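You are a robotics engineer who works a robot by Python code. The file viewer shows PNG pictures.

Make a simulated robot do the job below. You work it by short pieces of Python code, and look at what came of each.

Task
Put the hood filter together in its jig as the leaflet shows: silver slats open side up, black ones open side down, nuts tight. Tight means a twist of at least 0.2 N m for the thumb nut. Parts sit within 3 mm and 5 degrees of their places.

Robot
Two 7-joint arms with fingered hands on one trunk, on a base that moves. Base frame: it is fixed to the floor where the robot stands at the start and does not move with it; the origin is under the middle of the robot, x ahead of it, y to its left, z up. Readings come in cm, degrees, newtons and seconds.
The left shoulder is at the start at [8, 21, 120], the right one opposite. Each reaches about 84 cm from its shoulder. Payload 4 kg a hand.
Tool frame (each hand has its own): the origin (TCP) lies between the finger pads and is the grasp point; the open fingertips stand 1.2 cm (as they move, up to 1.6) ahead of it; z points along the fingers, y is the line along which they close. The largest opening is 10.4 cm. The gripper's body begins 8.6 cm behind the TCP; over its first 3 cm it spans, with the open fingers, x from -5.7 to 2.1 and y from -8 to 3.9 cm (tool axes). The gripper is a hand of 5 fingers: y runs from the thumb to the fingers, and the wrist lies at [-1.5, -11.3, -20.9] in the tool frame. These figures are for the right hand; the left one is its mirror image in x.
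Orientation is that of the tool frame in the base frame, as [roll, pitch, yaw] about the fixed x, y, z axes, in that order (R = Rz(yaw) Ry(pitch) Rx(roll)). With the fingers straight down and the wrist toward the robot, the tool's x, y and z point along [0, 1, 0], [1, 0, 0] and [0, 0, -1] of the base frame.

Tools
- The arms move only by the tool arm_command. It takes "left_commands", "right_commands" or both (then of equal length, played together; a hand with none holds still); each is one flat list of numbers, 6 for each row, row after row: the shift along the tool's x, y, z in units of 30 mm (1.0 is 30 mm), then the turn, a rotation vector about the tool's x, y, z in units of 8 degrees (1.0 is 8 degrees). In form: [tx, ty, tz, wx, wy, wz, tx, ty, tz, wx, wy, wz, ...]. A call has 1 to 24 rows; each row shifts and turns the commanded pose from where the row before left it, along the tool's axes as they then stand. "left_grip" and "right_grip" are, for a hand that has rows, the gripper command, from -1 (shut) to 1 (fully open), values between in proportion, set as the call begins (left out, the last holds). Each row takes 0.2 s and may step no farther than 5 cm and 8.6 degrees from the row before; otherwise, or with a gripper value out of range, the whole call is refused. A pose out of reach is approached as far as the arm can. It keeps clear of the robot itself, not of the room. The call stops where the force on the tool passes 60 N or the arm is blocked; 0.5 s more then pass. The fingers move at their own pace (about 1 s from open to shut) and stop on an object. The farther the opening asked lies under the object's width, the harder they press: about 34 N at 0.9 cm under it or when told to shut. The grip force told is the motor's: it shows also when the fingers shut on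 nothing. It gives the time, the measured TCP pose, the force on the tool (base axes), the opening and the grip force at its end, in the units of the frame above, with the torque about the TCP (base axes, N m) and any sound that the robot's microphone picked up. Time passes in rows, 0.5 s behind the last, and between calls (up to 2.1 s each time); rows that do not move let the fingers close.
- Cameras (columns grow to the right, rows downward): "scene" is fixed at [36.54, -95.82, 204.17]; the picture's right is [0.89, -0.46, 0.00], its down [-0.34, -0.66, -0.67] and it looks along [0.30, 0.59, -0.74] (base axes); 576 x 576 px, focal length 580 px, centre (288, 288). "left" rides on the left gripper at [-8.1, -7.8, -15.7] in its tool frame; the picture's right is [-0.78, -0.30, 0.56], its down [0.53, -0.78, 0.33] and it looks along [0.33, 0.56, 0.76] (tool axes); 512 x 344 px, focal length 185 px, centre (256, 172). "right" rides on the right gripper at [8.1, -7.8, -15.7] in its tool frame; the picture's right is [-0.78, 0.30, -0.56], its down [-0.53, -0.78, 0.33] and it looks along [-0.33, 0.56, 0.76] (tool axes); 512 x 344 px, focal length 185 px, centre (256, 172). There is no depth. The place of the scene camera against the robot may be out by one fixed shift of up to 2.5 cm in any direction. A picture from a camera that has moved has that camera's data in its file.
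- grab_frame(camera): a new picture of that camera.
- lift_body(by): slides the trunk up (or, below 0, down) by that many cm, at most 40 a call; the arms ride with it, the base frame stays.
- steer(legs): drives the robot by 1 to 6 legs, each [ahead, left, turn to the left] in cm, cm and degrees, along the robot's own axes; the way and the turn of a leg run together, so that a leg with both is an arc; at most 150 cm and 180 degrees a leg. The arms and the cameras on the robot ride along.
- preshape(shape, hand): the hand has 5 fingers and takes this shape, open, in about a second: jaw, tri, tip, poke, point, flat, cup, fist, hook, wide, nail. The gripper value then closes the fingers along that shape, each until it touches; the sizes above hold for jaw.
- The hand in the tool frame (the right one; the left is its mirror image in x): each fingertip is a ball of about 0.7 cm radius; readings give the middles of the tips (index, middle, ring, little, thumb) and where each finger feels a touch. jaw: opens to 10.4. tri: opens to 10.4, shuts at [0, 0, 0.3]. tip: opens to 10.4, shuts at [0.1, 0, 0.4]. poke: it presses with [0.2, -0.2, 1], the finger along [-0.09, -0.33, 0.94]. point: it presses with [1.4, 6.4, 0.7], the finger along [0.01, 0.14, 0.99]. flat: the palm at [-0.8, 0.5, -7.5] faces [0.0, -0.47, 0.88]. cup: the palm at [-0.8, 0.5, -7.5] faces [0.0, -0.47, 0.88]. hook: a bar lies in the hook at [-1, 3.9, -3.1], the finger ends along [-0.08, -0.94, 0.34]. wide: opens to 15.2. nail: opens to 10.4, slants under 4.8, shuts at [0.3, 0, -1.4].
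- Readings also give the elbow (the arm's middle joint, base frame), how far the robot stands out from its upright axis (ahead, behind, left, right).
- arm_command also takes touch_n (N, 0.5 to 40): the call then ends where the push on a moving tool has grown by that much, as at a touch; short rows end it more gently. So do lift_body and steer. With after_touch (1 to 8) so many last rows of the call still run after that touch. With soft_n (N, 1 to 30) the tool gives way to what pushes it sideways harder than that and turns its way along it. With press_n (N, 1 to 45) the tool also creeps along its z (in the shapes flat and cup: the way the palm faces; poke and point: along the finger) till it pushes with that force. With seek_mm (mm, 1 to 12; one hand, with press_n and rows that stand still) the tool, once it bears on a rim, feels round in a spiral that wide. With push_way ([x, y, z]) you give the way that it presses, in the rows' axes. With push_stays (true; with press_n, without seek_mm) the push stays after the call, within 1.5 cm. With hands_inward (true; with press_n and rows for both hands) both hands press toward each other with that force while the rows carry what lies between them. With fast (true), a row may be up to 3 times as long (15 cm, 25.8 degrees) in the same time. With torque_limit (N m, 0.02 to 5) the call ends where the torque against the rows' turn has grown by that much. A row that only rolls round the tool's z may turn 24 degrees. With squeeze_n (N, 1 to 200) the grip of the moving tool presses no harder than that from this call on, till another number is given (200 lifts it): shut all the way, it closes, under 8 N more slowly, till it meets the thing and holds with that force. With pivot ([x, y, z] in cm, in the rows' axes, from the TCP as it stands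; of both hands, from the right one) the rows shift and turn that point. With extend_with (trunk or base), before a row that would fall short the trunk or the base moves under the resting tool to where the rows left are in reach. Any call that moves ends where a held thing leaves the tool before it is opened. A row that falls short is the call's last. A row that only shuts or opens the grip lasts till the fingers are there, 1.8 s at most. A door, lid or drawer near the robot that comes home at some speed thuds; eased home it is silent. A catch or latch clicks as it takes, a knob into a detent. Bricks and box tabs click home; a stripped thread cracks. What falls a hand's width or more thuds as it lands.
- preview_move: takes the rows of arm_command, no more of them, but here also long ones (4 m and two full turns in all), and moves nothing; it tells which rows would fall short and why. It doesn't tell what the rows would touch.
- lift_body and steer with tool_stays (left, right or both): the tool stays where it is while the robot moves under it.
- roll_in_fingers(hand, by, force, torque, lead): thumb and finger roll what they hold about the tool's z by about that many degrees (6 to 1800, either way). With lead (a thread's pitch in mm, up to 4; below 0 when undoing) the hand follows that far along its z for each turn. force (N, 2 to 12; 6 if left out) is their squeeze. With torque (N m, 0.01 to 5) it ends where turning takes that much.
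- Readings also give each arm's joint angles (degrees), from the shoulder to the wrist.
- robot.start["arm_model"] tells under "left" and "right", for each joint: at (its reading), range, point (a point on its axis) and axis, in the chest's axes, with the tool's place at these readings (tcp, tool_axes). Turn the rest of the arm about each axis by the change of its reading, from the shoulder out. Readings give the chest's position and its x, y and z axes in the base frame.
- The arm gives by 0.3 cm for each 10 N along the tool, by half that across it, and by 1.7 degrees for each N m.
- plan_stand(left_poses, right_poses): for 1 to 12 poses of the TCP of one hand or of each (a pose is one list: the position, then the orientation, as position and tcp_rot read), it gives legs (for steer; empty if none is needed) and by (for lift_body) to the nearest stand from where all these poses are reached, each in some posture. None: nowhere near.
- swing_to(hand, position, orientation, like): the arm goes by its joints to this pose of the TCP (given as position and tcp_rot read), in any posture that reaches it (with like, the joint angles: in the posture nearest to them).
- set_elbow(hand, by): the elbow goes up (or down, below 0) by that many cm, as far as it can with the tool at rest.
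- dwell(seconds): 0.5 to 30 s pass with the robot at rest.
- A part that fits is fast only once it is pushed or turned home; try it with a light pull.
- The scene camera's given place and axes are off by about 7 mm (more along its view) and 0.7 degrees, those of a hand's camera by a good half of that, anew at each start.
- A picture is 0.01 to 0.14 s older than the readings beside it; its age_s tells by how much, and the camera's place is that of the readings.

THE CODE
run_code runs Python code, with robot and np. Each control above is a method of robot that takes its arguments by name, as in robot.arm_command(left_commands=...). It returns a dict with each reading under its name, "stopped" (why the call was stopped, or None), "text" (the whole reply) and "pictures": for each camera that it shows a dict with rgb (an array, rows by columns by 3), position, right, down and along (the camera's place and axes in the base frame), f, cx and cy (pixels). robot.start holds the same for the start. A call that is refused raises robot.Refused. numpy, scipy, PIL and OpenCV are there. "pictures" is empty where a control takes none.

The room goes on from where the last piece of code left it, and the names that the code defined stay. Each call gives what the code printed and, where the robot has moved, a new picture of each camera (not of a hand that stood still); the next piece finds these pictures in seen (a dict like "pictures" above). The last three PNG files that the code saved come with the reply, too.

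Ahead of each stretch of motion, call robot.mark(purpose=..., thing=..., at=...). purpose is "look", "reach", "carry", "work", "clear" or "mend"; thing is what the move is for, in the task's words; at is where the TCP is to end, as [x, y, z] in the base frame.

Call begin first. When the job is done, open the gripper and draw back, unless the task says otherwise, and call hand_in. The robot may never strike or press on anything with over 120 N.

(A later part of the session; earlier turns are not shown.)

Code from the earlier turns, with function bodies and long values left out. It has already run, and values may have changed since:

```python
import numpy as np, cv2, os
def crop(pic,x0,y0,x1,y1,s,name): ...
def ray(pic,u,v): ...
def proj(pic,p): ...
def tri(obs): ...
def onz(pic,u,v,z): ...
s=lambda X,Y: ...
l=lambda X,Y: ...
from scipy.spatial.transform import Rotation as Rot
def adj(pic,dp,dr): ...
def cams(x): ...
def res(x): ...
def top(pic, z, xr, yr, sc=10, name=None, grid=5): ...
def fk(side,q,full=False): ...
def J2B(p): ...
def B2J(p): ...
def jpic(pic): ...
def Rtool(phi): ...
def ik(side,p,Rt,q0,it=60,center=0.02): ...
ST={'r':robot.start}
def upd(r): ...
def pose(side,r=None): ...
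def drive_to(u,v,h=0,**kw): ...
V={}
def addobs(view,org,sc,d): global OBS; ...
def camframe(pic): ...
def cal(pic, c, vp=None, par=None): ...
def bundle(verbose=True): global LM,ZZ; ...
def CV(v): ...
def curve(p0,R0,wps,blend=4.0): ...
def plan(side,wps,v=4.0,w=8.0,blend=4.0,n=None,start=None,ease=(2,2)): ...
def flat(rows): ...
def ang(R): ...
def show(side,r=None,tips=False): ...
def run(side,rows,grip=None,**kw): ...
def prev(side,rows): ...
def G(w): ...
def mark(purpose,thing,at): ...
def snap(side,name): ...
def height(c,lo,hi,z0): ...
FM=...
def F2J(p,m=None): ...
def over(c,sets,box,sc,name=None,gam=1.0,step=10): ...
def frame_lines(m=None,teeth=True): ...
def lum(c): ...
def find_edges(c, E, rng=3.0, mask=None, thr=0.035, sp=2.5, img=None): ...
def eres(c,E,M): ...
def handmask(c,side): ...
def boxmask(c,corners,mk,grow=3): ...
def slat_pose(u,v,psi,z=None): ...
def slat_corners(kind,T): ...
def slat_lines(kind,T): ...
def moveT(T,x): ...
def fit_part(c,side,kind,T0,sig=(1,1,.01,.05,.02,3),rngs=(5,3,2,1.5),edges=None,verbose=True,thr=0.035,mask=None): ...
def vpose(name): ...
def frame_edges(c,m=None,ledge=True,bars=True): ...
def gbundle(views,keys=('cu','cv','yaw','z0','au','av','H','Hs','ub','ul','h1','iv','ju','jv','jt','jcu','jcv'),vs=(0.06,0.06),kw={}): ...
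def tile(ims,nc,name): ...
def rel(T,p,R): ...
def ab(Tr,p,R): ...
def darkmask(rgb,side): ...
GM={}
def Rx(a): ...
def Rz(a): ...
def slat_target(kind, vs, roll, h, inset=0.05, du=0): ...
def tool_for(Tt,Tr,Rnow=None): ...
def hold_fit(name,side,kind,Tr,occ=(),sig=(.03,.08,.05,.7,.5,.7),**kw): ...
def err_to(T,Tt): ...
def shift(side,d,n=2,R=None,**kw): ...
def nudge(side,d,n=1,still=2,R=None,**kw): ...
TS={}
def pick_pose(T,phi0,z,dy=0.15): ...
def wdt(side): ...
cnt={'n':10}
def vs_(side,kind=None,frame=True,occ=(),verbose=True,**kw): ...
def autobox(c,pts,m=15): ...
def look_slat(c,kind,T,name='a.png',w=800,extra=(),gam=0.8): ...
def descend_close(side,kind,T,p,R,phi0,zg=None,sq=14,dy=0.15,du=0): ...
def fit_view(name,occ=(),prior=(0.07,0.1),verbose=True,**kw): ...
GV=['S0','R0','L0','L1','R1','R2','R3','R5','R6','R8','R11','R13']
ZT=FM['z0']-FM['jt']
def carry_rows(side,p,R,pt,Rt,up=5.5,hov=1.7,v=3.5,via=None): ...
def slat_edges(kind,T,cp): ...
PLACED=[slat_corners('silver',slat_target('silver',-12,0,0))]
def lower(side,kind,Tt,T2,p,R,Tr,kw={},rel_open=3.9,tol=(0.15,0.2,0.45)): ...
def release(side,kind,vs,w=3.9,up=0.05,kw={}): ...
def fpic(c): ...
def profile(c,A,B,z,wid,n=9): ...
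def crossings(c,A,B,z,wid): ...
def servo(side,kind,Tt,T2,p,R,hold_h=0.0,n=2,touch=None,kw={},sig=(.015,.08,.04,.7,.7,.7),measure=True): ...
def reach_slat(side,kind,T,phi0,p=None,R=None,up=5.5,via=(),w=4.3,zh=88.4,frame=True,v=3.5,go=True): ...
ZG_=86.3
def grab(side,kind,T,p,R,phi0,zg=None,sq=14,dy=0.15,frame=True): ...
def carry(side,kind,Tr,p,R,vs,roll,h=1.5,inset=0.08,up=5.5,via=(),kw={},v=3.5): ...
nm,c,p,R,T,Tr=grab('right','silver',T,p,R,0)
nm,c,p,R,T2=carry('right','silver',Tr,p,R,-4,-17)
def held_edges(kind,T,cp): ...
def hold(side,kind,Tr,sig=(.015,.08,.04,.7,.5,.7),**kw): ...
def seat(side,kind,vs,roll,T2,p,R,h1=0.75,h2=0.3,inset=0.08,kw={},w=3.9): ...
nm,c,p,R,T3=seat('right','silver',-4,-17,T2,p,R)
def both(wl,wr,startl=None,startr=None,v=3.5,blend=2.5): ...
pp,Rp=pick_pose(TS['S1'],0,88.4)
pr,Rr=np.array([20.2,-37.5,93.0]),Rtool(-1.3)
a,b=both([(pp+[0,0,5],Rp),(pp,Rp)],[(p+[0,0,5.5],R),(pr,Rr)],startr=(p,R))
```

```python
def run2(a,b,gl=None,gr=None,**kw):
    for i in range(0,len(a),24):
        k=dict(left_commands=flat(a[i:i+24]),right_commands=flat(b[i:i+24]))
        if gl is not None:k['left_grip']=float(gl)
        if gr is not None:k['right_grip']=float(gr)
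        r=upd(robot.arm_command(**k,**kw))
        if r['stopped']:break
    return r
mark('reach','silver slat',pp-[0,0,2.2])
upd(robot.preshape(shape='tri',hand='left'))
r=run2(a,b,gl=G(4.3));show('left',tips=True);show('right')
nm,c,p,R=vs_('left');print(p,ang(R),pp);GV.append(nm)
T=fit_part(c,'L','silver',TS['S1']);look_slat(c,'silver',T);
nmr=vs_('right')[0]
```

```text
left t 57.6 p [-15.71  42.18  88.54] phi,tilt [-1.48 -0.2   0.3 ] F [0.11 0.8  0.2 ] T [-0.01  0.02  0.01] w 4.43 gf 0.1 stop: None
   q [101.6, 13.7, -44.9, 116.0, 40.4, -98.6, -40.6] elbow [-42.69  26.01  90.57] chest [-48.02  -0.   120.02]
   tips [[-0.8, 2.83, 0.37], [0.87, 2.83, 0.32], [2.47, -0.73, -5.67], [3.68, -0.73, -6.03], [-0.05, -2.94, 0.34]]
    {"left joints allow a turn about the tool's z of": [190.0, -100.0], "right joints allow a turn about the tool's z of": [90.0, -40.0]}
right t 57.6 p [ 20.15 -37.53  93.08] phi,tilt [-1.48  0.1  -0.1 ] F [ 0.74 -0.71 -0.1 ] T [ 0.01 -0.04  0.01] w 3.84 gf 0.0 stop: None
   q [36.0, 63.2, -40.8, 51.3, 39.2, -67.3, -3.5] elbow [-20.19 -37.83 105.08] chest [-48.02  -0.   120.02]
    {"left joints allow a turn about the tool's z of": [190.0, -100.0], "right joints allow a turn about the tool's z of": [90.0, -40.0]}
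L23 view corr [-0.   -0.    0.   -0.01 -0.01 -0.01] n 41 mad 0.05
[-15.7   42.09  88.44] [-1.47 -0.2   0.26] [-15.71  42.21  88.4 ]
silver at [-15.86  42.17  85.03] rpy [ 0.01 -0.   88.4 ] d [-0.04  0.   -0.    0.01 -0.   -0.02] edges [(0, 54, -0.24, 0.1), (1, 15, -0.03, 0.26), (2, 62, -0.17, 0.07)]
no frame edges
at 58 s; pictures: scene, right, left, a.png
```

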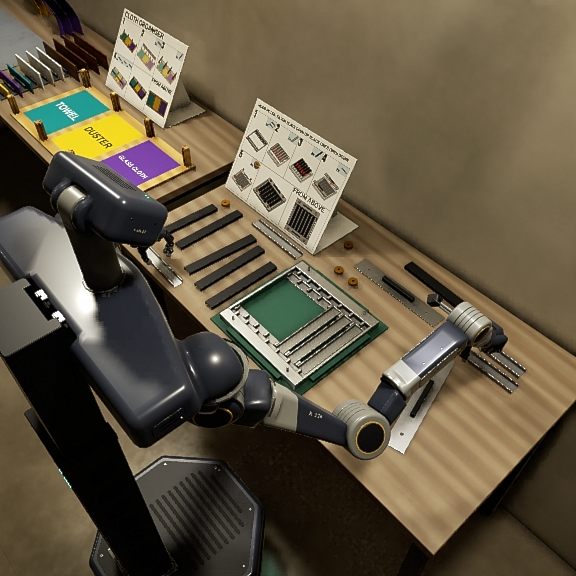

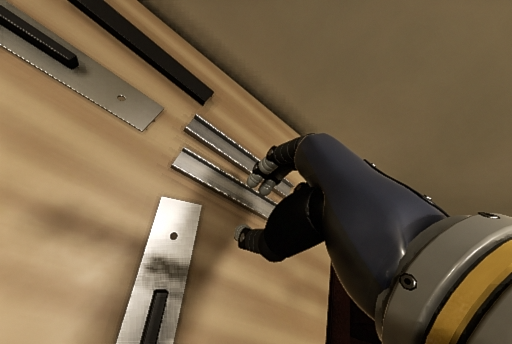

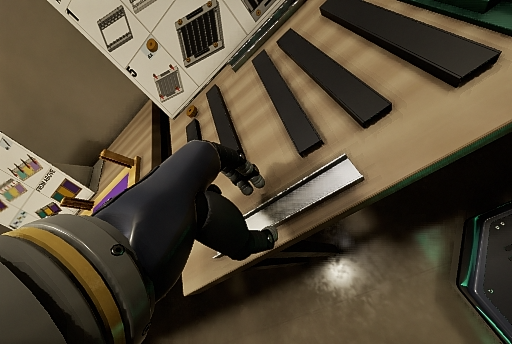

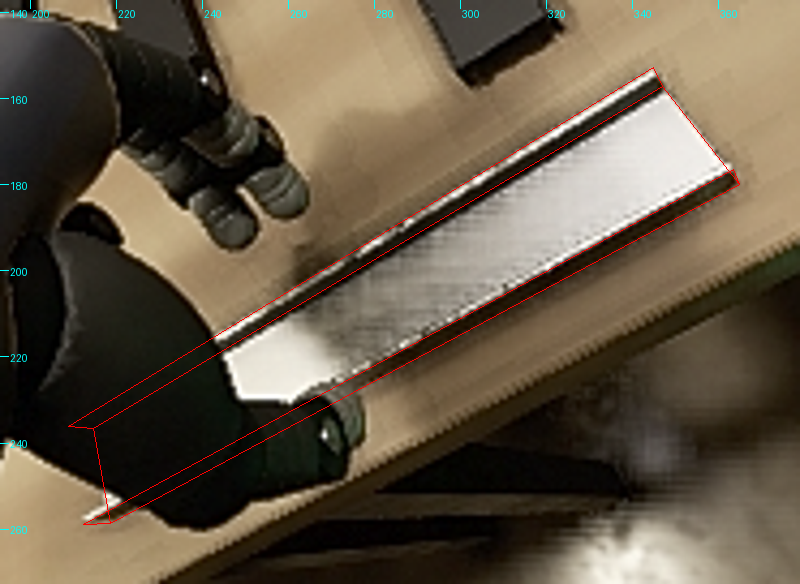

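```python
GV.remove(nm)
ZG_=86.22
nm,c,p,R,T,Tr=grab('left','silver',T,p,R,0,frame=False);print(p)
```

```text
left t 59.0 p [-15.67  42.18  86.2 ] phi,tilt [-1.48  0.2  -0.1 ] F [ 0.02 -0.32 -0.2 ] T [-0.02  0.01 -0.01] w 4.43 gf 0.0 stop: None
   q [94.2, 9.1, -35.7, 113.6, 36.7, -97.4, -46.2] elbow [-41.76  24.05  89.9 ] chest [-48.    -0.02 120.03]
    {"left joints allow a turn about the tool's z of": [180.0, -100.0]}
left t 60.7 p [-15.67  42.19  86.21] phi,tilt [-1.48  0.2  -0.1 ] F [ 0.7  -0.49  1.  ] T [-0.01 -0.02  0.  ] w 2.53 gf 14.1 stop: None
   q [94.2, 9.1, -35.7, 113.7, 36.7, -97.4, -46.2] elbow [-41.76  24.05  89.9 ] chest [-48.01  -0.01 120.03]
    {'left_mean force': [0.07, 0.1, 0.17], 'left_touch': [[-0.83, 1.45, 0.35], [0.83, 1.41, 0.3], None, None, [-0.08, -1.6, 0.31]], 'right_mean force': [0.19, -0.18, -0.04], "left joints allow a turn about the tool's z of": [180.0, -100.0]}
silver at [-15.78  42.19  85.01] rpy [ 0.03 -0.27 88.51] d [ 0.02 -0.08 -0.07  0.03 -0.27  0.1 ] edges [(0, 55, -0.15, 0.1), (1, 15, 0.03, 0.21), (2, 74, -0.1, 0.08), (3, 3, 0.4, 0.11)]
in hand [ 0.02 -0.01  1.31] [179.88   0.4    0.11]
[-15.76  42.18  86.32]
at 61 s; pictures: scene, left, b.png
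```

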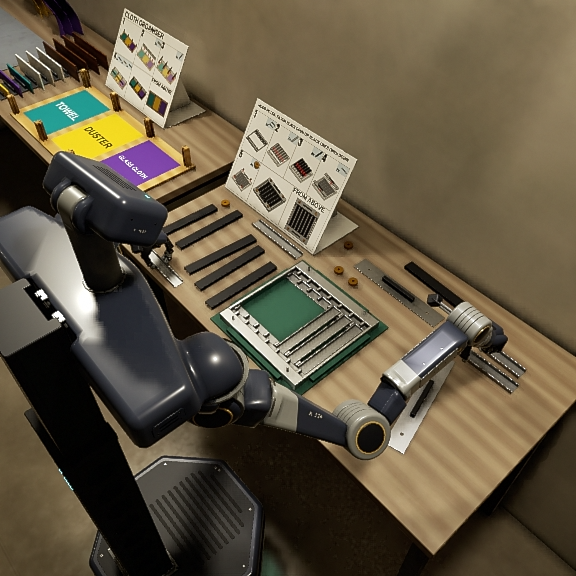

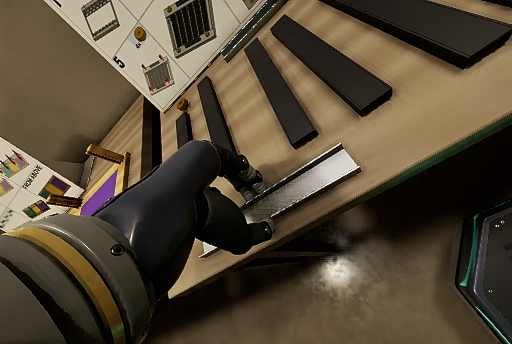

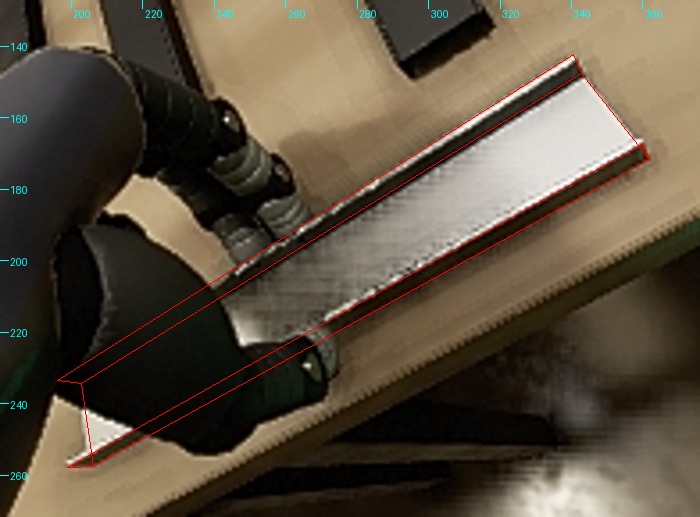

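```python
nmg=nm
nm,c,p,R,T2=carry('left','silver',Tr,p,R,12,20,h=1.8)
GV.append(nm);GV+=['R14','R18','R21'];gbundle(GV,vs=(0.07,0.1));ZT=FM['z0']-FM['jt']
cg=CV(nmg);pg,Rg=vpose(nmg)
Tg=fit_part(cg,'L','silver',slat_pose(-15.78,42.19,88.5,ZT+0.05),mask=GM['L'],sig=(1,1,.1,.1,.3,3));Tr=rel(Tg,pg,Rg);print(Tr[0])
nm,c,p,R,T2=hold('left','silver',Tr);print('err',err_to(T2,slat_target('silver',12,20,1.8,0.08)));look_slat(c,'silver',T2,extra=[(frame_lines(),(0,0,255))],w=1000);
```

```text
16 every row is in reach
left t 64.4 p [-0.57 11.7  89.32] phi,tilt [-90.29  20.2   -0.32] F [-0.22 -0.05 -0.9 ] T [-0.01 -0.06 -0.01] w 2.56 gf 14.0 stop: None
   q [29.2, 54.7, -61.4, 84.2, 62.6, -98.4, -48.0] elbow [-19.92  33.98 101.98] chest [-47.91  -0.07 120.05]
    {'left_touch': [[-0.86, 1.47, 0.39], [0.94, 1.37, 0.4], None, None, [-0.08, -1.63, 0.25]], "left joints allow a turn about the tool's z of": [130.0, -250.0]}
L26 view corr [ 0.01  0.12  0.22  0.03 -0.1   0.1 ] n 588 mad 0.12
silver at [-0.64 12.32 88.2 ] rpy [20.55 -0.78  1.2 ] d [ 0.    0.05 -0.01  0.49 -0.03  1.71] edges [(0, 56, -0.13, 0.38), (1, 75, -0.03, 0.14), (2, 5, 0.5, 0.58)]
err (array([-0.25,  0.16, -0.  ]), array([ 0.56, -0.78,  1.32]))
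{'cu': (-0.42, 0.04), 'cv': (0.15, 0.04), 'yaw': (-0.12, 0.07), 'z0': (85.51, 0.12), 'au': (14.43, 0.02), 'av': (14.6, 0.02), 'H': (2.07, 0.01), 'Hs': (2.06, 0.02), 'ub': (11.74, 0.01), 'ul': (8.03, 0.01), 'h1': (0.31, 0.02), 'iv': (14.11, 0.02), 'ju': (16.52, 0.02), 'jv': (16.57, 0.02), 'jt': (0.57, 0.03), 'jcu': (0.02, 0.01), 'jcv': (0.01, 0.01)} bias 0.2581053092191787
{'S': array([ 1.4 ,  1.69, -0.54,  0.13, -0.27,  0.29]), 'R': array([ 0.36,  0.13,  0.56,  0.03, -0.69, -0.08]), 'L': array([-0.29, -0.03, -0.58,  0.12, -0.  ,  0.06])} [0.06 0.05 0.1  0.05 0.04 0.06 0.08 0.07 0.12 0.08 0.08 0.08]
S0 None 341 0.12
R0 [-0.03  0.03  0.03  0.11 -0.06  0.03] 266 0.12
L0 [ 0.05 -0.02 -0.02  0.   -0.02 -0.02] 251 0.17
L1 [-0.01  0.01 -0.   -0.01 -0.01 -0.07] 371 0.12
R1 [ 0.03  0.02 -0.02  0.02 -0.    0.02] 121 0.10
R2 [-0.02 -0.06 -0.02  0.04  0.05 -0.03] 334 0.15
R3 [-0.05  0.02  0.01  0.02 -0.01  0.04] 296 0.16
R5 [-0.06 -0.04 -0.04 -0.13  0.09  0.01] 286 0.17
R6 [-0.    0.1   0.03  0.02 -0.   -0.06] 440 0.12
R8 [ 0.02  0.05  0.02 -0.07 -0.03  0.06] 431 0.14
R11 [ 0.04 -0.11 -0.01 -0.08 -0.08  0.04] 128 0.07
R13 [ 0.01 -0.05 -0.05 -0.06 -0.02  0.03] 113 0.07
L26 [-0.    0.03  0.09  0.02 -0.03  0.06] 376 0.10
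R14 [ 0.11 -0.03 -0.05 -0.17 -0.01 -0.02] 576 0.14
R18 [-0.06  0.05  0.11  0.01  0.   -0.07] 199 0.07
R21 [-0.02 -0.01 -0.1   0.09 -0.04  0.02] 574 0.14
{'n1': array([20.53,  6.44, 86.27]), 'n2': array([20.29,  0.71, 86.27]), 't1FL': array([30.23,  5.19, 84.88]), 't1FR': array([ 30.79, -23.44,  83.81]), 't1NL': array([25.49,  5.28, 84.83]), 't1NR': array([ 23.99, -24.39,  86.53]), 't1hL': array([27.63,  1.16, 85.39]), 't1hR': array([ 30.48, -18.23,  81.62]), 't2FL': array([ 19.19, -29.87,  85.1 ]), 't2FR': array([ 20.35, -34.41,  85.09]), 't2NL': array([ -9.02, -37.37,  85.18]), 't2NR': array([ -7.71, -42.13,  85.25]), 't2hF': array([ 15.44, -33.25,  85.94]), 't2hN': array([ -4.45, -38.62,  85.46])}
silver at [-15.87  42.19  84.95] rpy [ 0.01 -0.12 88.53] d [-0.    0.09 -0.04  0.01 -0.12  0.03] edges [(0, 55, -0.05, 0.1), (1, 15, 0.02, 0.21), (2, 73, -0.03, 0.07), (3, 4, 1.21, 1.19)]
[ 0.02 -0.1   1.37]
L27 view corr [-0.    0.04  0.09  0.   -0.03  0.07] n 610 mad 0.09
silver at [-0.68 12.31 88.04] rpy [20.26 -0.35  1.2 ] d [ 0.    0.04 -0.01  0.23  0.18  1.58] edges [(0, 55, -0.07, 0.33), (1, 74, -0.01, 0.09), (2, 3, 0.63, 0.78)]
err (array([-0.29,  0.17, -0.09]), array([ 0.26, -0.35,  1.31]))
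at 64 s; pictures: scene, left, a.png
```

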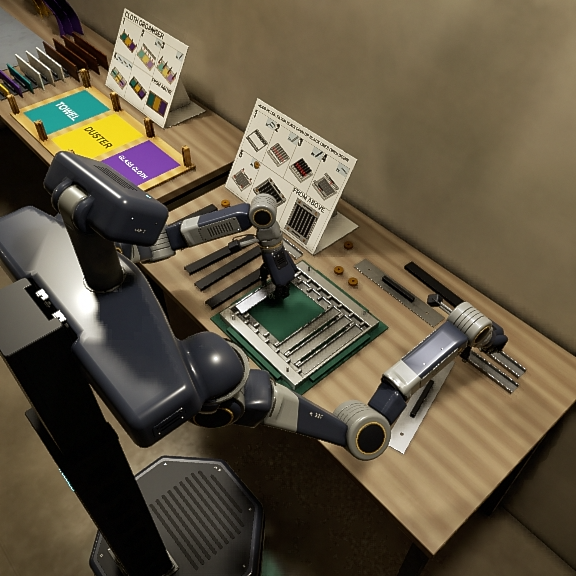

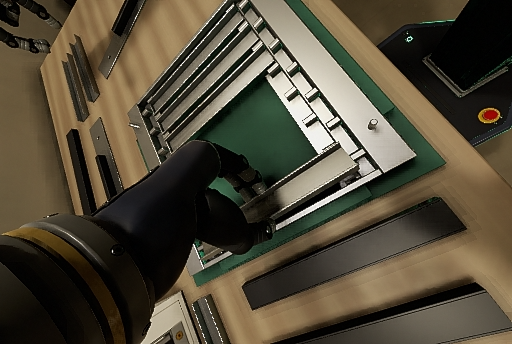

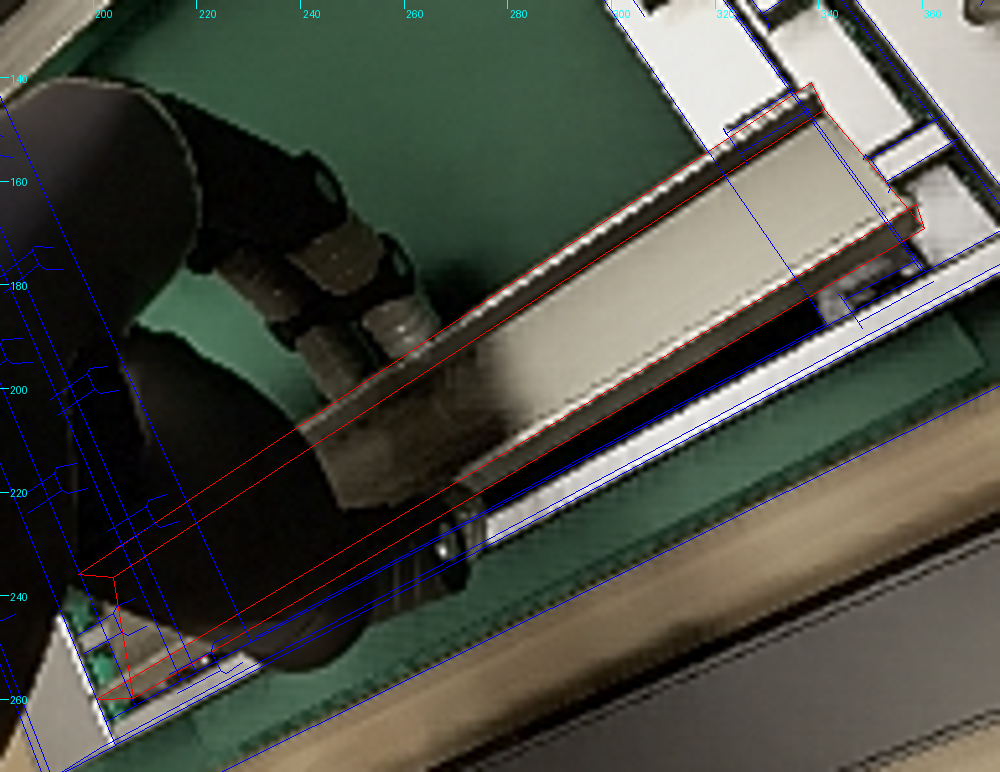

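```python
ZT=84.99;FM.update(h1=0.35)
def servo(side,kind,Tt,T2,p,R,n=2,touch=None,kw={},sig=(.015,.08,.04,.7,.7,.7),gain=0.75):
    Tr2=rel(T2,p,R);pt,Rt=tool_for(Tt,Tr2,R);h=p[2]-pt[2];pt[:2]=p[:2]+(pt[:2]-p[:2])*gain
    wps=[(pt+[0,0,0.6*h],Rt),(pt,Rt)] if h>0.5 else [(pt,Rt)]
    rows=plan(side,wps,v=0.45,start=(p,R),blend=0.2,ease=(0,1),n=n)
    r=run(side,rows,**({'touch_n':touch} if touch else {}));show(side)
    nm,c,p,R,T3=hold(side,kind,Tr2,sig=sig,**kw);e,er=err_to(T3,Tt);print('err',e,er)
    return nm,c,p,R,T3
nm,c,p,R,T3=seat('left','silver',12,20,T2,p,R,h1=1.0,h2=0.68)
```

```text
left t 65.1 p [-0.45 11.61 88.68] phi,tilt [-91.86  19.8   -0.53] F [-0.44 -0.09 -1.  ] T [0.01 0.01 0.  ] w 2.56 gf 14.2 stop: None
   q [28.8, 54.3, -61.6, 82.8, 62.8, -97.8, -50.0] elbow [-20.17  33.82 101.65] chest [-47.9   -0.09 120.05]
    {'left_touch': [[-0.88, 1.39, 0.48], [0.92, 1.44, 0.4], None, None, [-0.07, -1.54, 0.31]], "left joints allow a turn about the tool's z of": [130.0, -120.0]}
L28 view corr [-0.13  0.04  0.03  0.01  0.04 -0.05] n 637 mad 0.09
silver at [-0.53 12.14 87.34] rpy [20.08 -0.3  -0.11] d [ 0.    0.    0.    0.12 -0.42  0.18] edges [(0, 45, 0.0, 0.16), (1, 75, -0.01, 0.1), (2, 2, 1.09, 0.09)]
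err [-0.13 -0.   -0.03] [ 0.08 -0.3   0.01]
left t 65.7 p [-0.34 11.52 88.38] phi,tilt [-91.86  19.8   -0.53] F [-0.82  0.42  0.8 ] T [-0.03  0.01 -0.02] w 2.56 gf 14.3 stop: None
   q [28.6, 54.2, -61.7, 82.4, 62.6, -97.4, -50.3] elbow [-19.76  33.54 101.69] chest [-47.89  -0.1  120.05]
    {'left_touch': [[-0.83, 1.41, 0.46], [0.93, 1.43, 0.26], None, None, [-0.1, -1.58, 0.28]], "left joints allow a turn about the tool's z of": [130.0, -120.0]}
left t 67.4 p [-0.34 11.53 88.4 ] phi,tilt [-91.86  19.8   -0.53] F [ 0.17 -0.15 -0.1 ] T [ 0.   -0.03 -0.01] w 3.86 gf 0.0 stop: None
   q [28.6, 54.2, -61.7, 82.4, 62.6, -97.4, -50.3] elbow [-19.76  33.54 101.69] chest [-47.91  -0.09 120.05]
    {'left_mean force': [0.16, 0.2, -0.18], 'right_mean force': [-0.05, 0.13, -0.07], "left joints allow a turn about the tool's z of": [130.0, -120.0]}
L29 view corr [-0.09  0.06 -0.    0.01  0.03 -0.07] n 650 mad 0.10
silver at [-0.46 12.23 85.85] rpy [-0.01  0.02 -0.09] d [-0.07  0.08 -0.   -0.01  0.02  0.02] edges [(0, 54, 0.0, 0.25), (1, 16, 0.01, 0.3), (2, 63, 0.0, 0.12)]
seated err (array([-0.07,  0.08, -0.  ]), array([-0.01,  0.02,  0.02]))
at 67 s; pictures: scene, left, a.png
```

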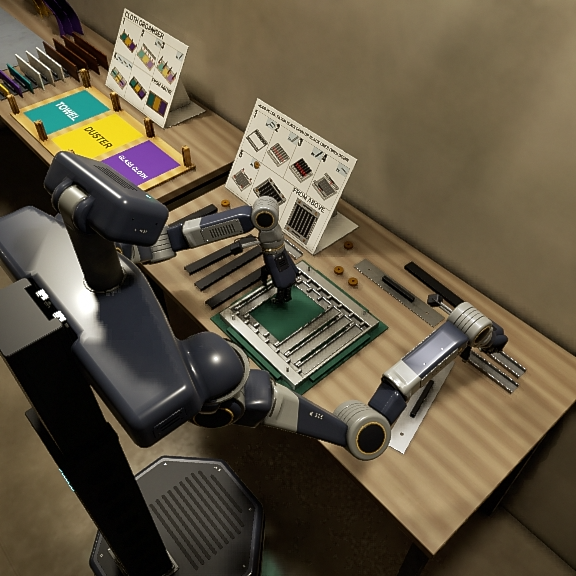

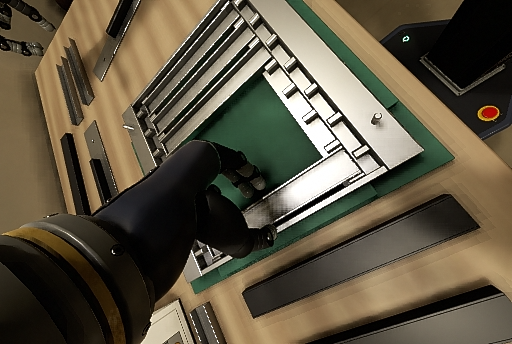

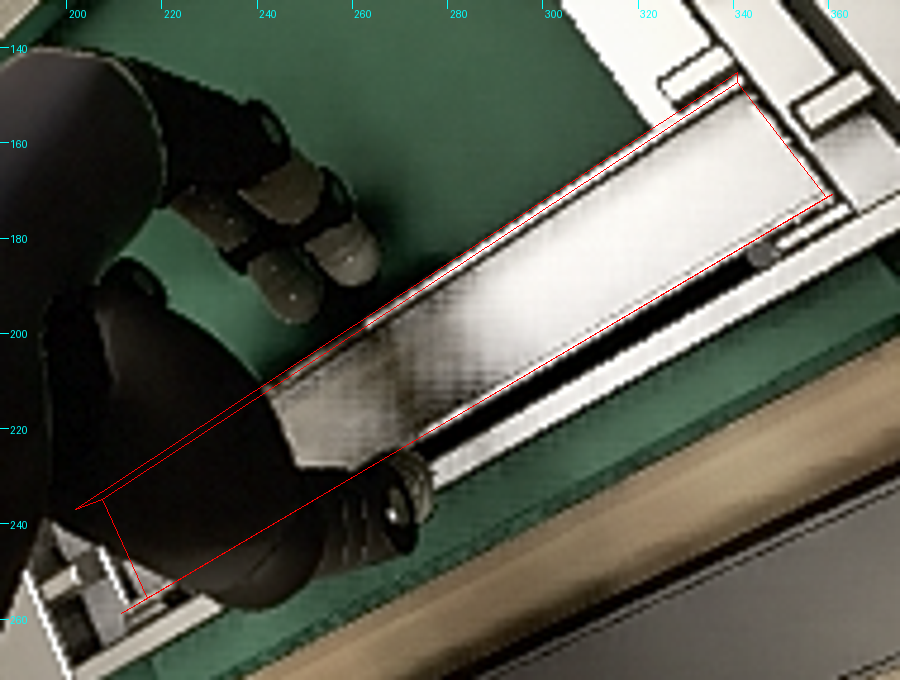

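```python
cR,cL,cS=CV('R2'),CV('L1'),CV('S0')
br,e1=tri([(cR,190+829/6,645/6),(cL,220+748/7,20+810/7),(cS,215+590/6,90+990/6)])
tr_,e2=tri([(cR,1322/2.6,188/2.6),(cL,220+257/7,20+62/7),(cS,215+856/6,90+415/6)])
bl,e3=tri([(cR,190+886/6,262/6),(cS,215+62/6,90+580/6)])
tl_,e4=tri([(cR,1160/2.6,20/2.6),(cS,215+252/6,90+48/6)])
print(br,e1,tr_,e2,bl,e3,tl_,e4)
print('lean',np.degrees(np.arctan2(tr_[0]-br[0],tr_[2]-br[2])))
# finger outline in the tool frame: index finger lies near the plane x=0.9
cc=CV('R11');pp_,RR=vpose('R11')
def on_tool_x(c,p,R,u,v,x):
    o,d=ray(c,u,v);o=R.T@(o-p);d=R.T@d;return o+d*(x-o[0])/d[0]
over(cc,[],(225,110,385,270),6,'a.png',gam=0.6)
for nm_,(u,v) in {'DIP':(256.5,165),'PIP':(271,150),'MCP':(305,136)}.items():print(nm_,on_tool_x(cc,pp_,RR,u,v,1.6))
```

```text
[19.73 15.99 85.3 ] [array([ 0.1, -0. ]), array([-0.,  0.]), array([0., 0.])] [ 34.64  16.05 111.45] [array([0.9, 0.6]), array([-0.1, -0. ]), array([-0.6,  0.2])] [19.55 57.77 85.54] [array([0.5, 0.1]), array([-0.4,  0.4])] [ 34.76  58.18 111.4 ] [array([-0.3, -0.1]), array([ 0.3, -0.2])]
lean 29.67586328891217
DIP [ 1.6   3.89 -0.7 ]
PIP [ 1.6   4.87 -2.78]
MCP [ 1.6   3.51 -7.58]
at 67 s; pictures: a.png
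```

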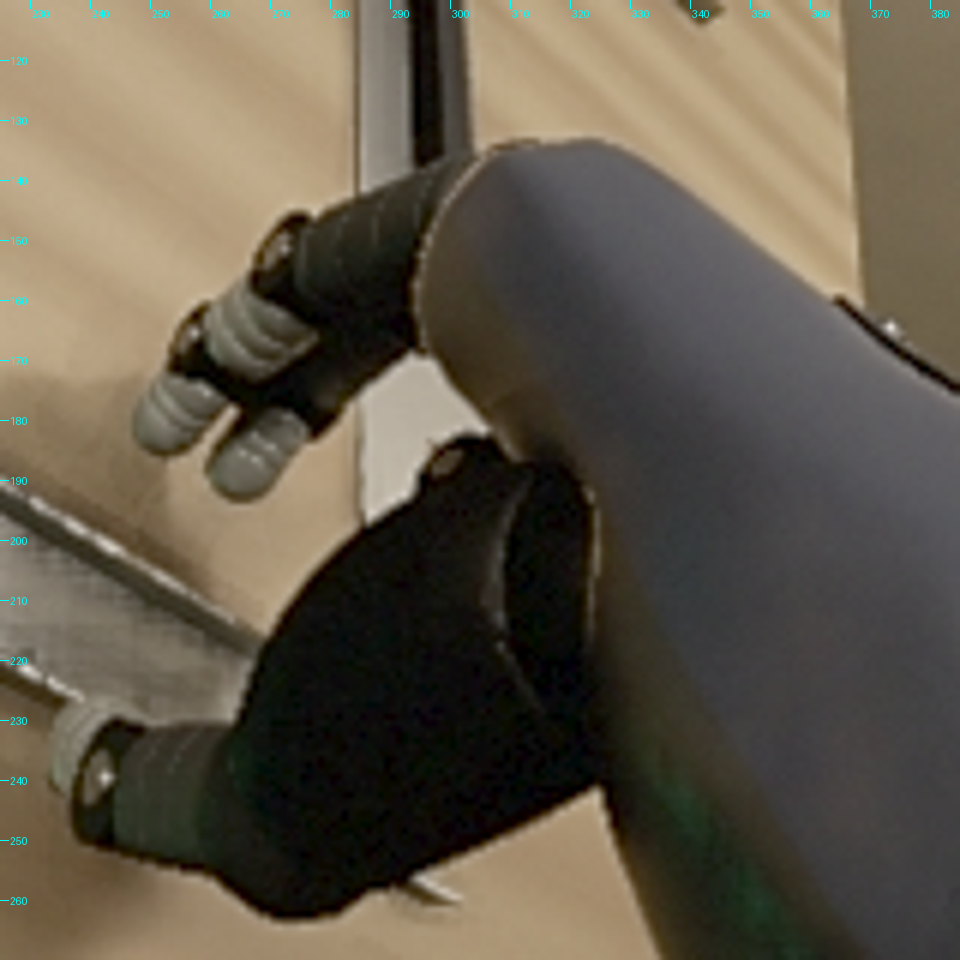

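```python
nm,c,p,R,T=reach_slat('left','silver',TS['S2'],0,p,R,w=3.7,zh=88.2);show('left',tips=True)
over(c,[],(170,100,400,280),5,'b.png',gam=0.8);
```

```text
16 every row is in reach
left t 71.1 p [16.57 28.11 88.21] phi,tilt [ 0.02  0.1  -0.1 ] F [-0.2  -0.36  0.3 ] T [-0.01 -0.02  0.  ] w 3.78 gf 0.0 stop: None
   q [37.0, 50.4, -47.4, 69.5, 30.2, -68.7, 9.4] elbow [-23.03  35.38  99.9 ] chest [-47.9   -0.05 120.  ]
    {"left joints allow a turn about the tool's z of": [80.0, -110.0]}
L30 view corr [ 0.07  0.06  0.12  0.01 -0.14  0.  ] n 259 mad 0.08
tool [16.48 28.11 88.29] [ 0.08 -0.06 -0.08] wanted [16.24 28.13 88.2 ]
silver at [16.16 28.3  85.03] rpy [-0.   -0.   89.85] d [ 0.17 -0.07 -0.    0.   -0.   -0.06] edges [(0, 54, -0.08, 0.09), (1, 15, 0.01, 0.24), (2, 62, -0.07, 0.08)]
left t 71.1 p [16.57 28.11 88.21] phi,tilt [ 0.02  0.1  -0.1 ] F [-0.2  -0.36  0.3 ] T [-0.01 -0.02  0.  ] w 3.78 gf 0.0 stop: None
   q [37.0, 50.4, -47.4, 69.5, 30.2, -68.7, 9.4] elbow [-23.03  35.38  99.9 ] chest [-47.9   -0.05 120.  ]
   tips [[-0.86, 2.52, 0.44], [0.88, 2.63, 0.4], [2.47, -0.72, -5.64], [3.6, -0.73, -6.17], [-0.01, -2.74, 0.37]]
    {"left joints allow a turn about the tool's z of": [80.0, -110.0]}
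at 71 s; pictures: scene, left, a.png, b.png
```

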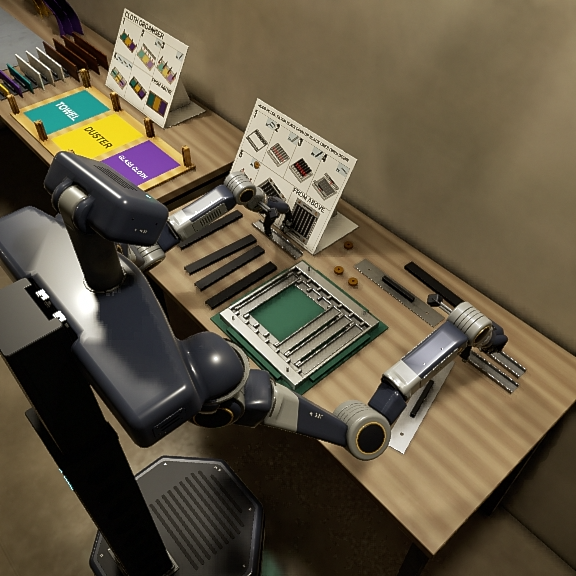

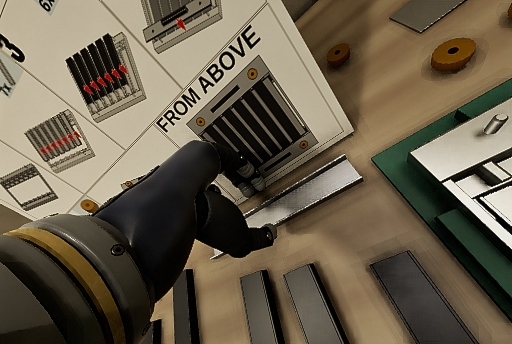

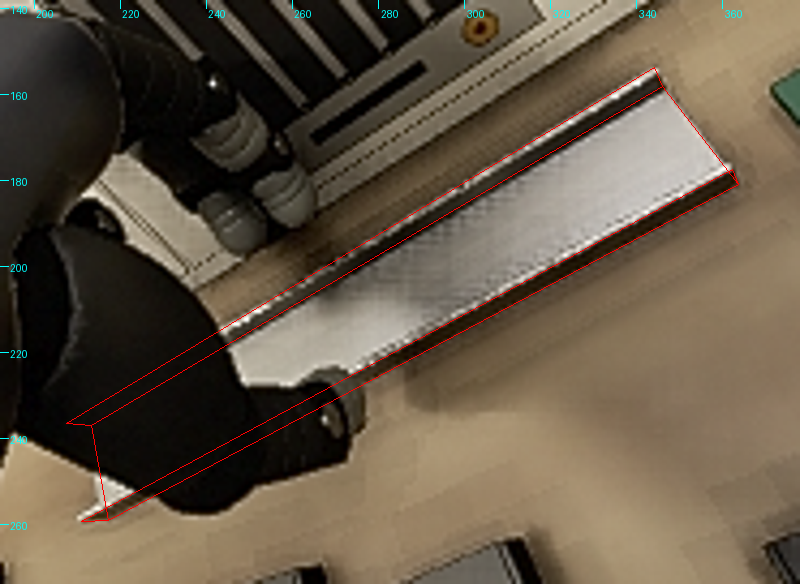

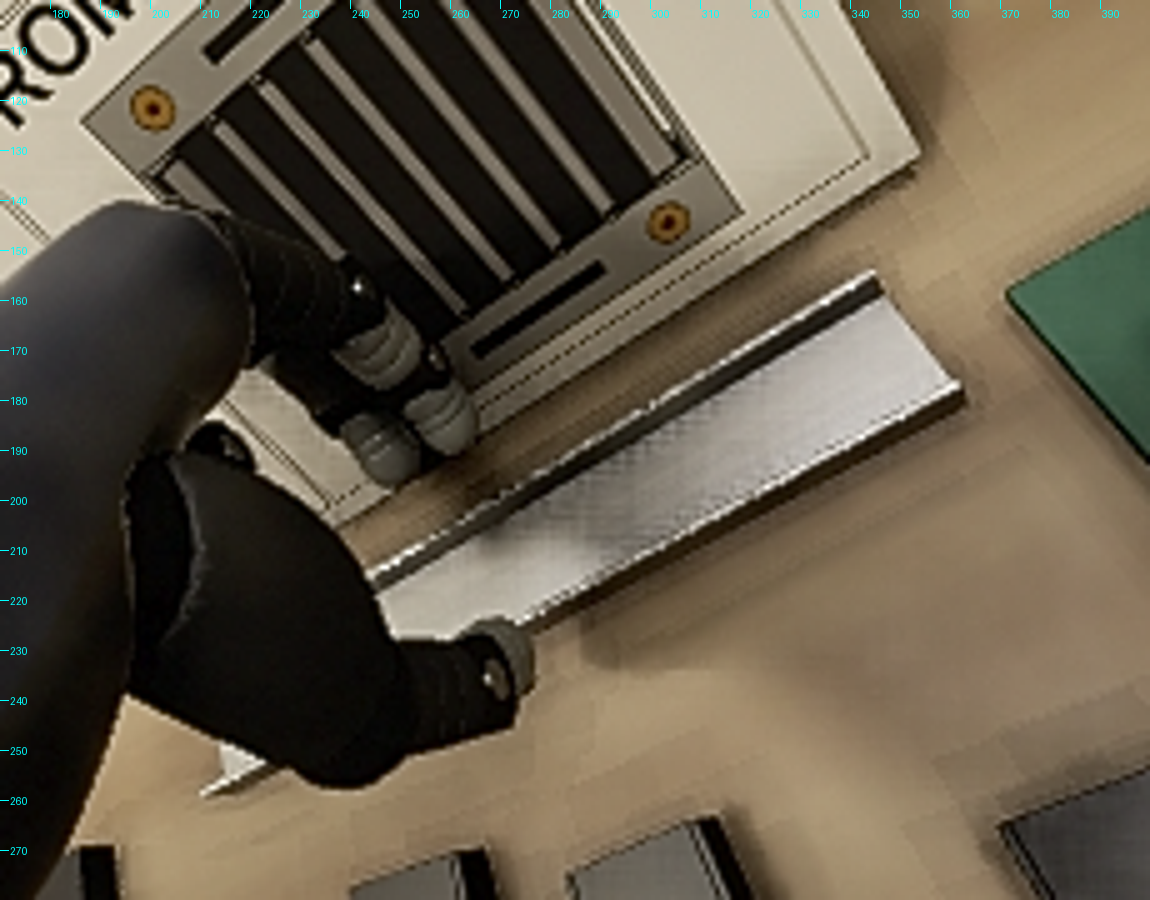

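```python
nmleaf=nm
Rp=Rtool(-0.15)
rows=plan('left',[([16.15,28.3,87.2],Rp),([15.62,28.3,86.22],Rp)],v=0.45,start=(p,R),blend=0.2,ease=(0,2))
r=run('left',rows,touch_n=2.5);show('left',tips=True)
nm,c,p,R=vs_('left');print(p);T=fit_part(c,'L','silver',T)
```

```text
left t 73.2 p [15.64 28.29 86.21] phi,tilt [-0.48 -0.   -0.  ] F [-1.24 -0.4   1.7 ] T [ 0.    0.   -0.01] w 3.68 gf 0.0 stop: stopped in row 6 (left hand): the force on the tool changed by as much as was asked; the commanded pose now lies on the row's line, as far along as the tool got
   q [38.5, 47.2, -48.0, 70.6, 29.3, -66.9, 8.0] elbow [-24.14  35.02  98.65] chest [-47.92  -0.08 120.  ]
   tips [[-0.86, 2.52, 0.44], [0.91, 2.5, 0.42], [2.47, -0.72, -5.64], [3.6, -0.73, -6.17], [-0.01, -2.74, 0.37]]
    {'left_touch': [None, [0.88, 4.53, -0.23], None, None, None], "left joints allow a turn about the tool's z of": [80.0, -110.0], 'stopped in row 6 (left hand)': "the force on the tool changed by as much as was asked; the commanded pose now lies on the row's line, as far along as the tool got"}
L31 view corr [ 0.02  0.03  0.08  0.12 -0.03 -0.11] n 293 mad 0.12
[15.54 28.2  86.29]
silver at [15.79 28.29 85.03] rpy [ 0.01 -0.   89.85] d [-0.02  0.37 -0.    0.01 -0.    0.01] edges [(0, 51, -0.17, 0.12), (1, 15, -0.02, 0.3), (2, 60, -0.13, 0.11)]
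at 73 s; pictures: scene, left
```

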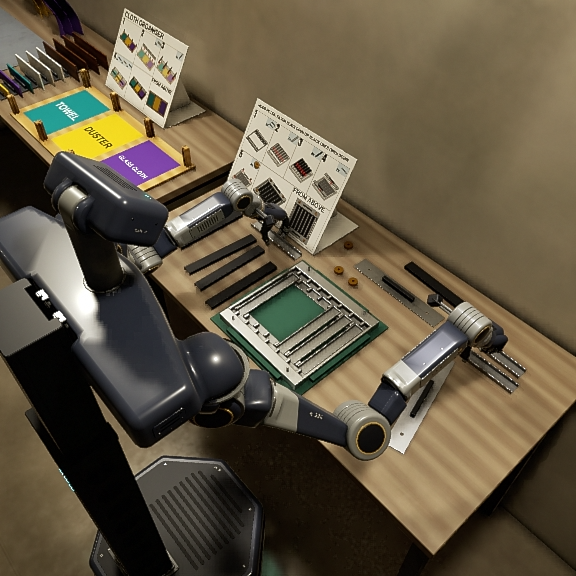

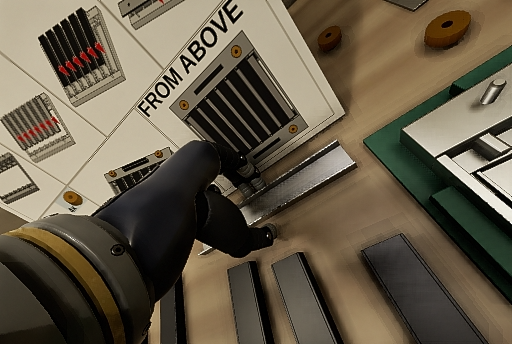

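```python
def close_on(side,kind,T,sq=14,frame=True):
    k=side[0].upper()
    r=run(side,np.zeros((3,6)),grip=-1,squeeze_n=sq)
    if r[side+'_gripper_force']<0.6*sq:show(side);r=nudge(side,[0,0,0.06],n=1,still=2)
    show(side)
    nm,c,p,R=vs_(side,frame=frame);T0=slat_pose(T[0][0],T[0][1],np.degrees(np.arctan2(T[1][1,0],T[1][0,0])),ZT+0.05)
    T2=fit_part(c,k,kind,T0,mask=GM[k],sig=(1,1,.08,.1,.3,3));Tr=rel(T2,p,R);print('in hand',Tr[0],Rot.from_matrix(Tr[1]).as_euler('xyz',degrees=True))
    look_slat(c,kind,T2,'b.png',w=600)
    tch=r.get(side+'_touch') or [None]*5
    if r[side+'_gripper_force']<0.6*sq or any(tch[i] is None for i in(0,1,4)) or np.abs(Tr[0][:2]).max()>0.7:raise Exception('grip doubtful')
    return nm,c,p,R,T2,Tr
nm,c,p,R,T,Tr=close_on('left','silver',T)
nm,c,p,R,T2=carry('left','silver',Tr,p,R,8,17,h=1.6)
```

```text
left t 74.5 p [15.45 28.27 86.27] phi,tilt [-0.38  0.1  -0.1 ] F [-0.03 -0.1   0.5 ] T [-0.02 -0.03 -0.01] w 2.57 gf 14.3 stop: None
   q [38.5, 47.2, -48.0, 70.5, 29.3, -66.9, 8.0] elbow [-24.14  35.02  98.65] chest [-47.9   -0.05 120.  ]
    {'left_mean force': [0.02, -0.13, 0.91], 'left_touch': [[-0.87, 1.54, 0.43], [0.72, 1.36, 0.48], None, None, [-0.01, -1.63, 0.35]], 'right_mean force': [-0.28, 0.12, 0.11], "left joints allow a turn about the tool's z of": [80.0, -110.0]}
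L32 view corr [-0.   -0.07  0.08  0.05 -0.01 -0.08] n 288 mad 0.14
silver at [15.47 28.29 84.95] rpy [ 0.03 -0.25 89.26] d [ 0.    0.32 -0.09  0.03 -0.25 -0.59] edges [(0, 54, -0.16, 0.12), (1, 15, 0.04, 0.26), (2, 73, -0.11, 0.18), (3, 2, 0.67, 0.23)]
in hand [ 0.04 -0.08  1.3 ] [-179.98    0.37    0.2 ]
16 every row is in reach
left t 78.2 p [-0.35  7.82 89.12] phi,tilt [-89.87  17.1   -0.31] F [ 0.05  0.19 -0.7 ] T [-0.01  0.02  0.01] w 2.51 gf 13.9 stop: None
   q [24.3, 54.3, -60.1, 82.4, 62.9, -95.3, -45.3] elbow [-19.01  32.35 101.76] chest [-47.9  -0.1 120. ]
    {'left_touch': [[-0.82, 1.43, 0.4], [0.86, 1.51, 0.35], None, None, [0.01, -1.66, 0.26]], "left joints allow a turn about the tool's z of": [130.0, -110.0]}
L33 view corr [-0.15 -0.17 -0.07  0.12  0.02 -0.03] n 844 mad 0.13
silver at [-0.44  8.23 87.86] rpy [17.7  -0.16 -0.43] d [ 0.    0.01 -0.    0.35 -0.34 -0.23] edges [(0, 44, -0.04, 0.16), (1, 73, -0.02, 0.1), (2, 2, 1.23, 0.12)]
err (array([-0.04,  0.06, -0.03]), array([ 0.7 , -0.16, -0.31]))
at 78 s; pictures: scene, left, b.png, a.png
```

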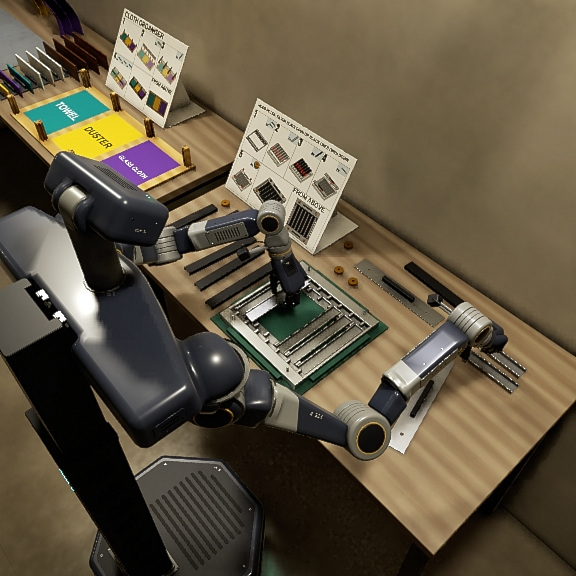

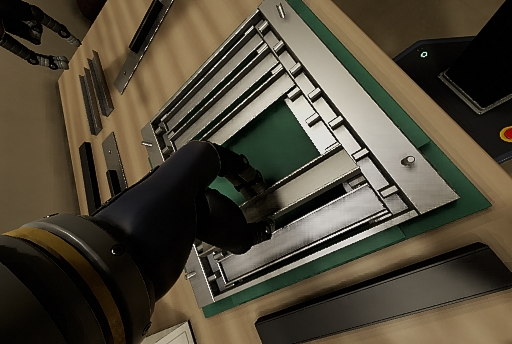

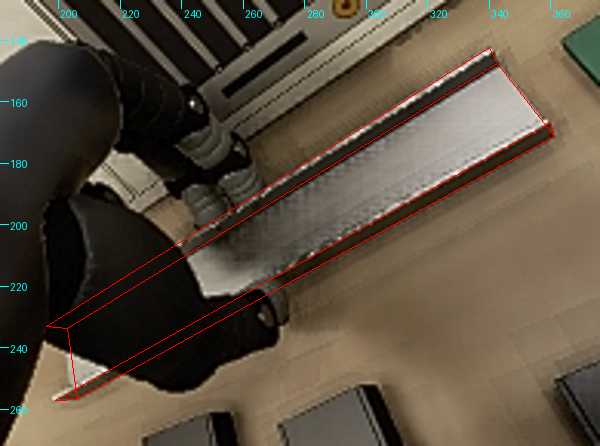

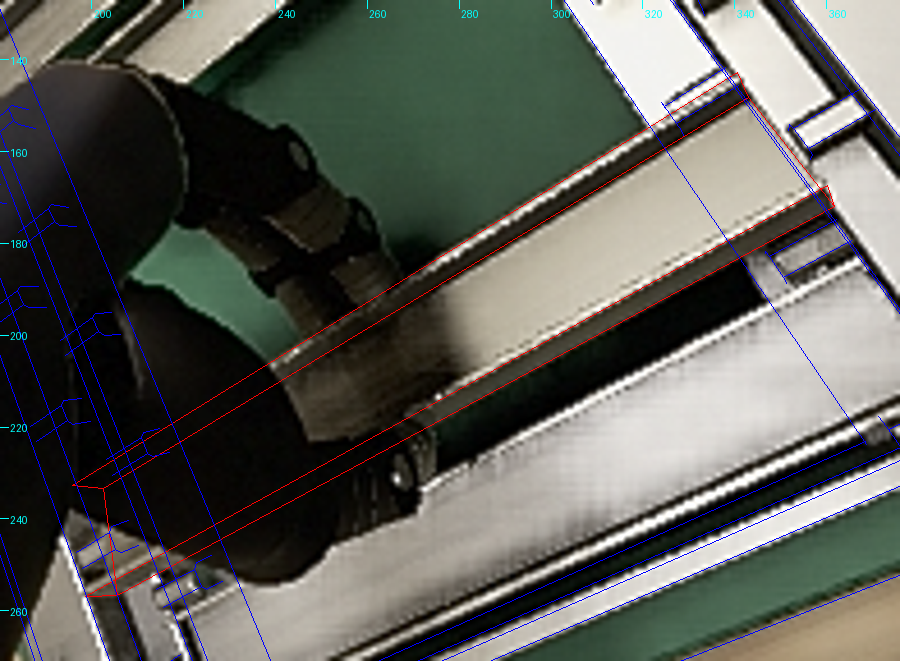

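```python
def seat_auto(side,kind,vs,roll,T2,p,R,h1=0.75,h2=0.3,inset=0.08,kw={},w=3.9):
    e,er=err_to(T2,slat_target(kind,vs,roll,h2,inset))
    if np.abs(e[:2]).max()<0.1 and abs(er[2])<0.6:return seat(side,kind,vs,roll,T2,p,R,h2+0.05,h2+0.05,inset,kw,w,tolz=0.15)
    return seat(side,kind,vs,roll,T2,p,R,h1,h2,inset,kw,w)
def seat(side,kind,vs,roll,T2,p,R,h1=0.75,h2=0.3,inset=0.08,kw={},w=3.9,tolz=0.1):
    Tt=slat_target(kind,vs,roll,h1,inset)
    nm,c,p,R,T3=servo(side,kind,Tt,T2,p,R,touch=3,kw=kw);e,er=err_to(T3,Tt)
    if ST['r']['stopped'] or np.abs(e[:2]).max()>0.22 or abs(er[2])>0.8 or abs(er[1])>1.2:
        look_slat(c,kind,T3,extra=[(frame_lines(),(0,0,255))],w=1000);print('NOT RELEASED');return nm,c,p,R,T3
    d=np.array([-e[0],-e[1],min(0,-(h1-h2)-e[2])])
    if np.abs(d[:2]).max()>0.1 or -d[2]>tolz:r=shift(side,d,n=2,R=R);show(side)
    return release(side,kind,vs,w=w,up=0.0,kw=kw)+(None,)
nm,c,p,R,T3=seat_auto('left','silver',8,17,T2,p,R)
```

```text
left t 79.4 p [-0.38  7.75 87.94] phi,tilt [-89.27  16.5   -0.31] F [-0.2   1.19  1.9 ] T [-0.    0.07 -0.03] w 2.46 gf 14.4 stop: None
   q [24.7, 52.7, -60.5, 81.9, 62.0, -93.8, -45.9] elbow [-19.75  32.22 100.6 ] chest [-47.91  -0.09 120.01]
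    {'left_touch': [[-0.94, 1.38, 0.36], [0.93, 1.38, 0.39], None, None, [-0.09, -1.61, 0.25]], "left joints allow a turn about the tool's z of": [130.0, -240.0]}
L34 view corr [-0.04 -0.08 -0.07  0.22 -0.02 -0.12] n 858 mad 0.14
silver at [-0.49  8.08 86.71] rpy [16.52  0.46  1.08] d [ 0.    0.01  0.01 -0.53  0.83  0.78] edges [(0, 55, 0.07, 0.15), (1, 72, 0.04, 0.13), (2, 1, 0.11, 0.0)]
err [-0.09 -0.09  0.06] [-0.48  0.46  1.19]
NOT RELEASED
at 79 s; pictures: scene, left, a.png
```

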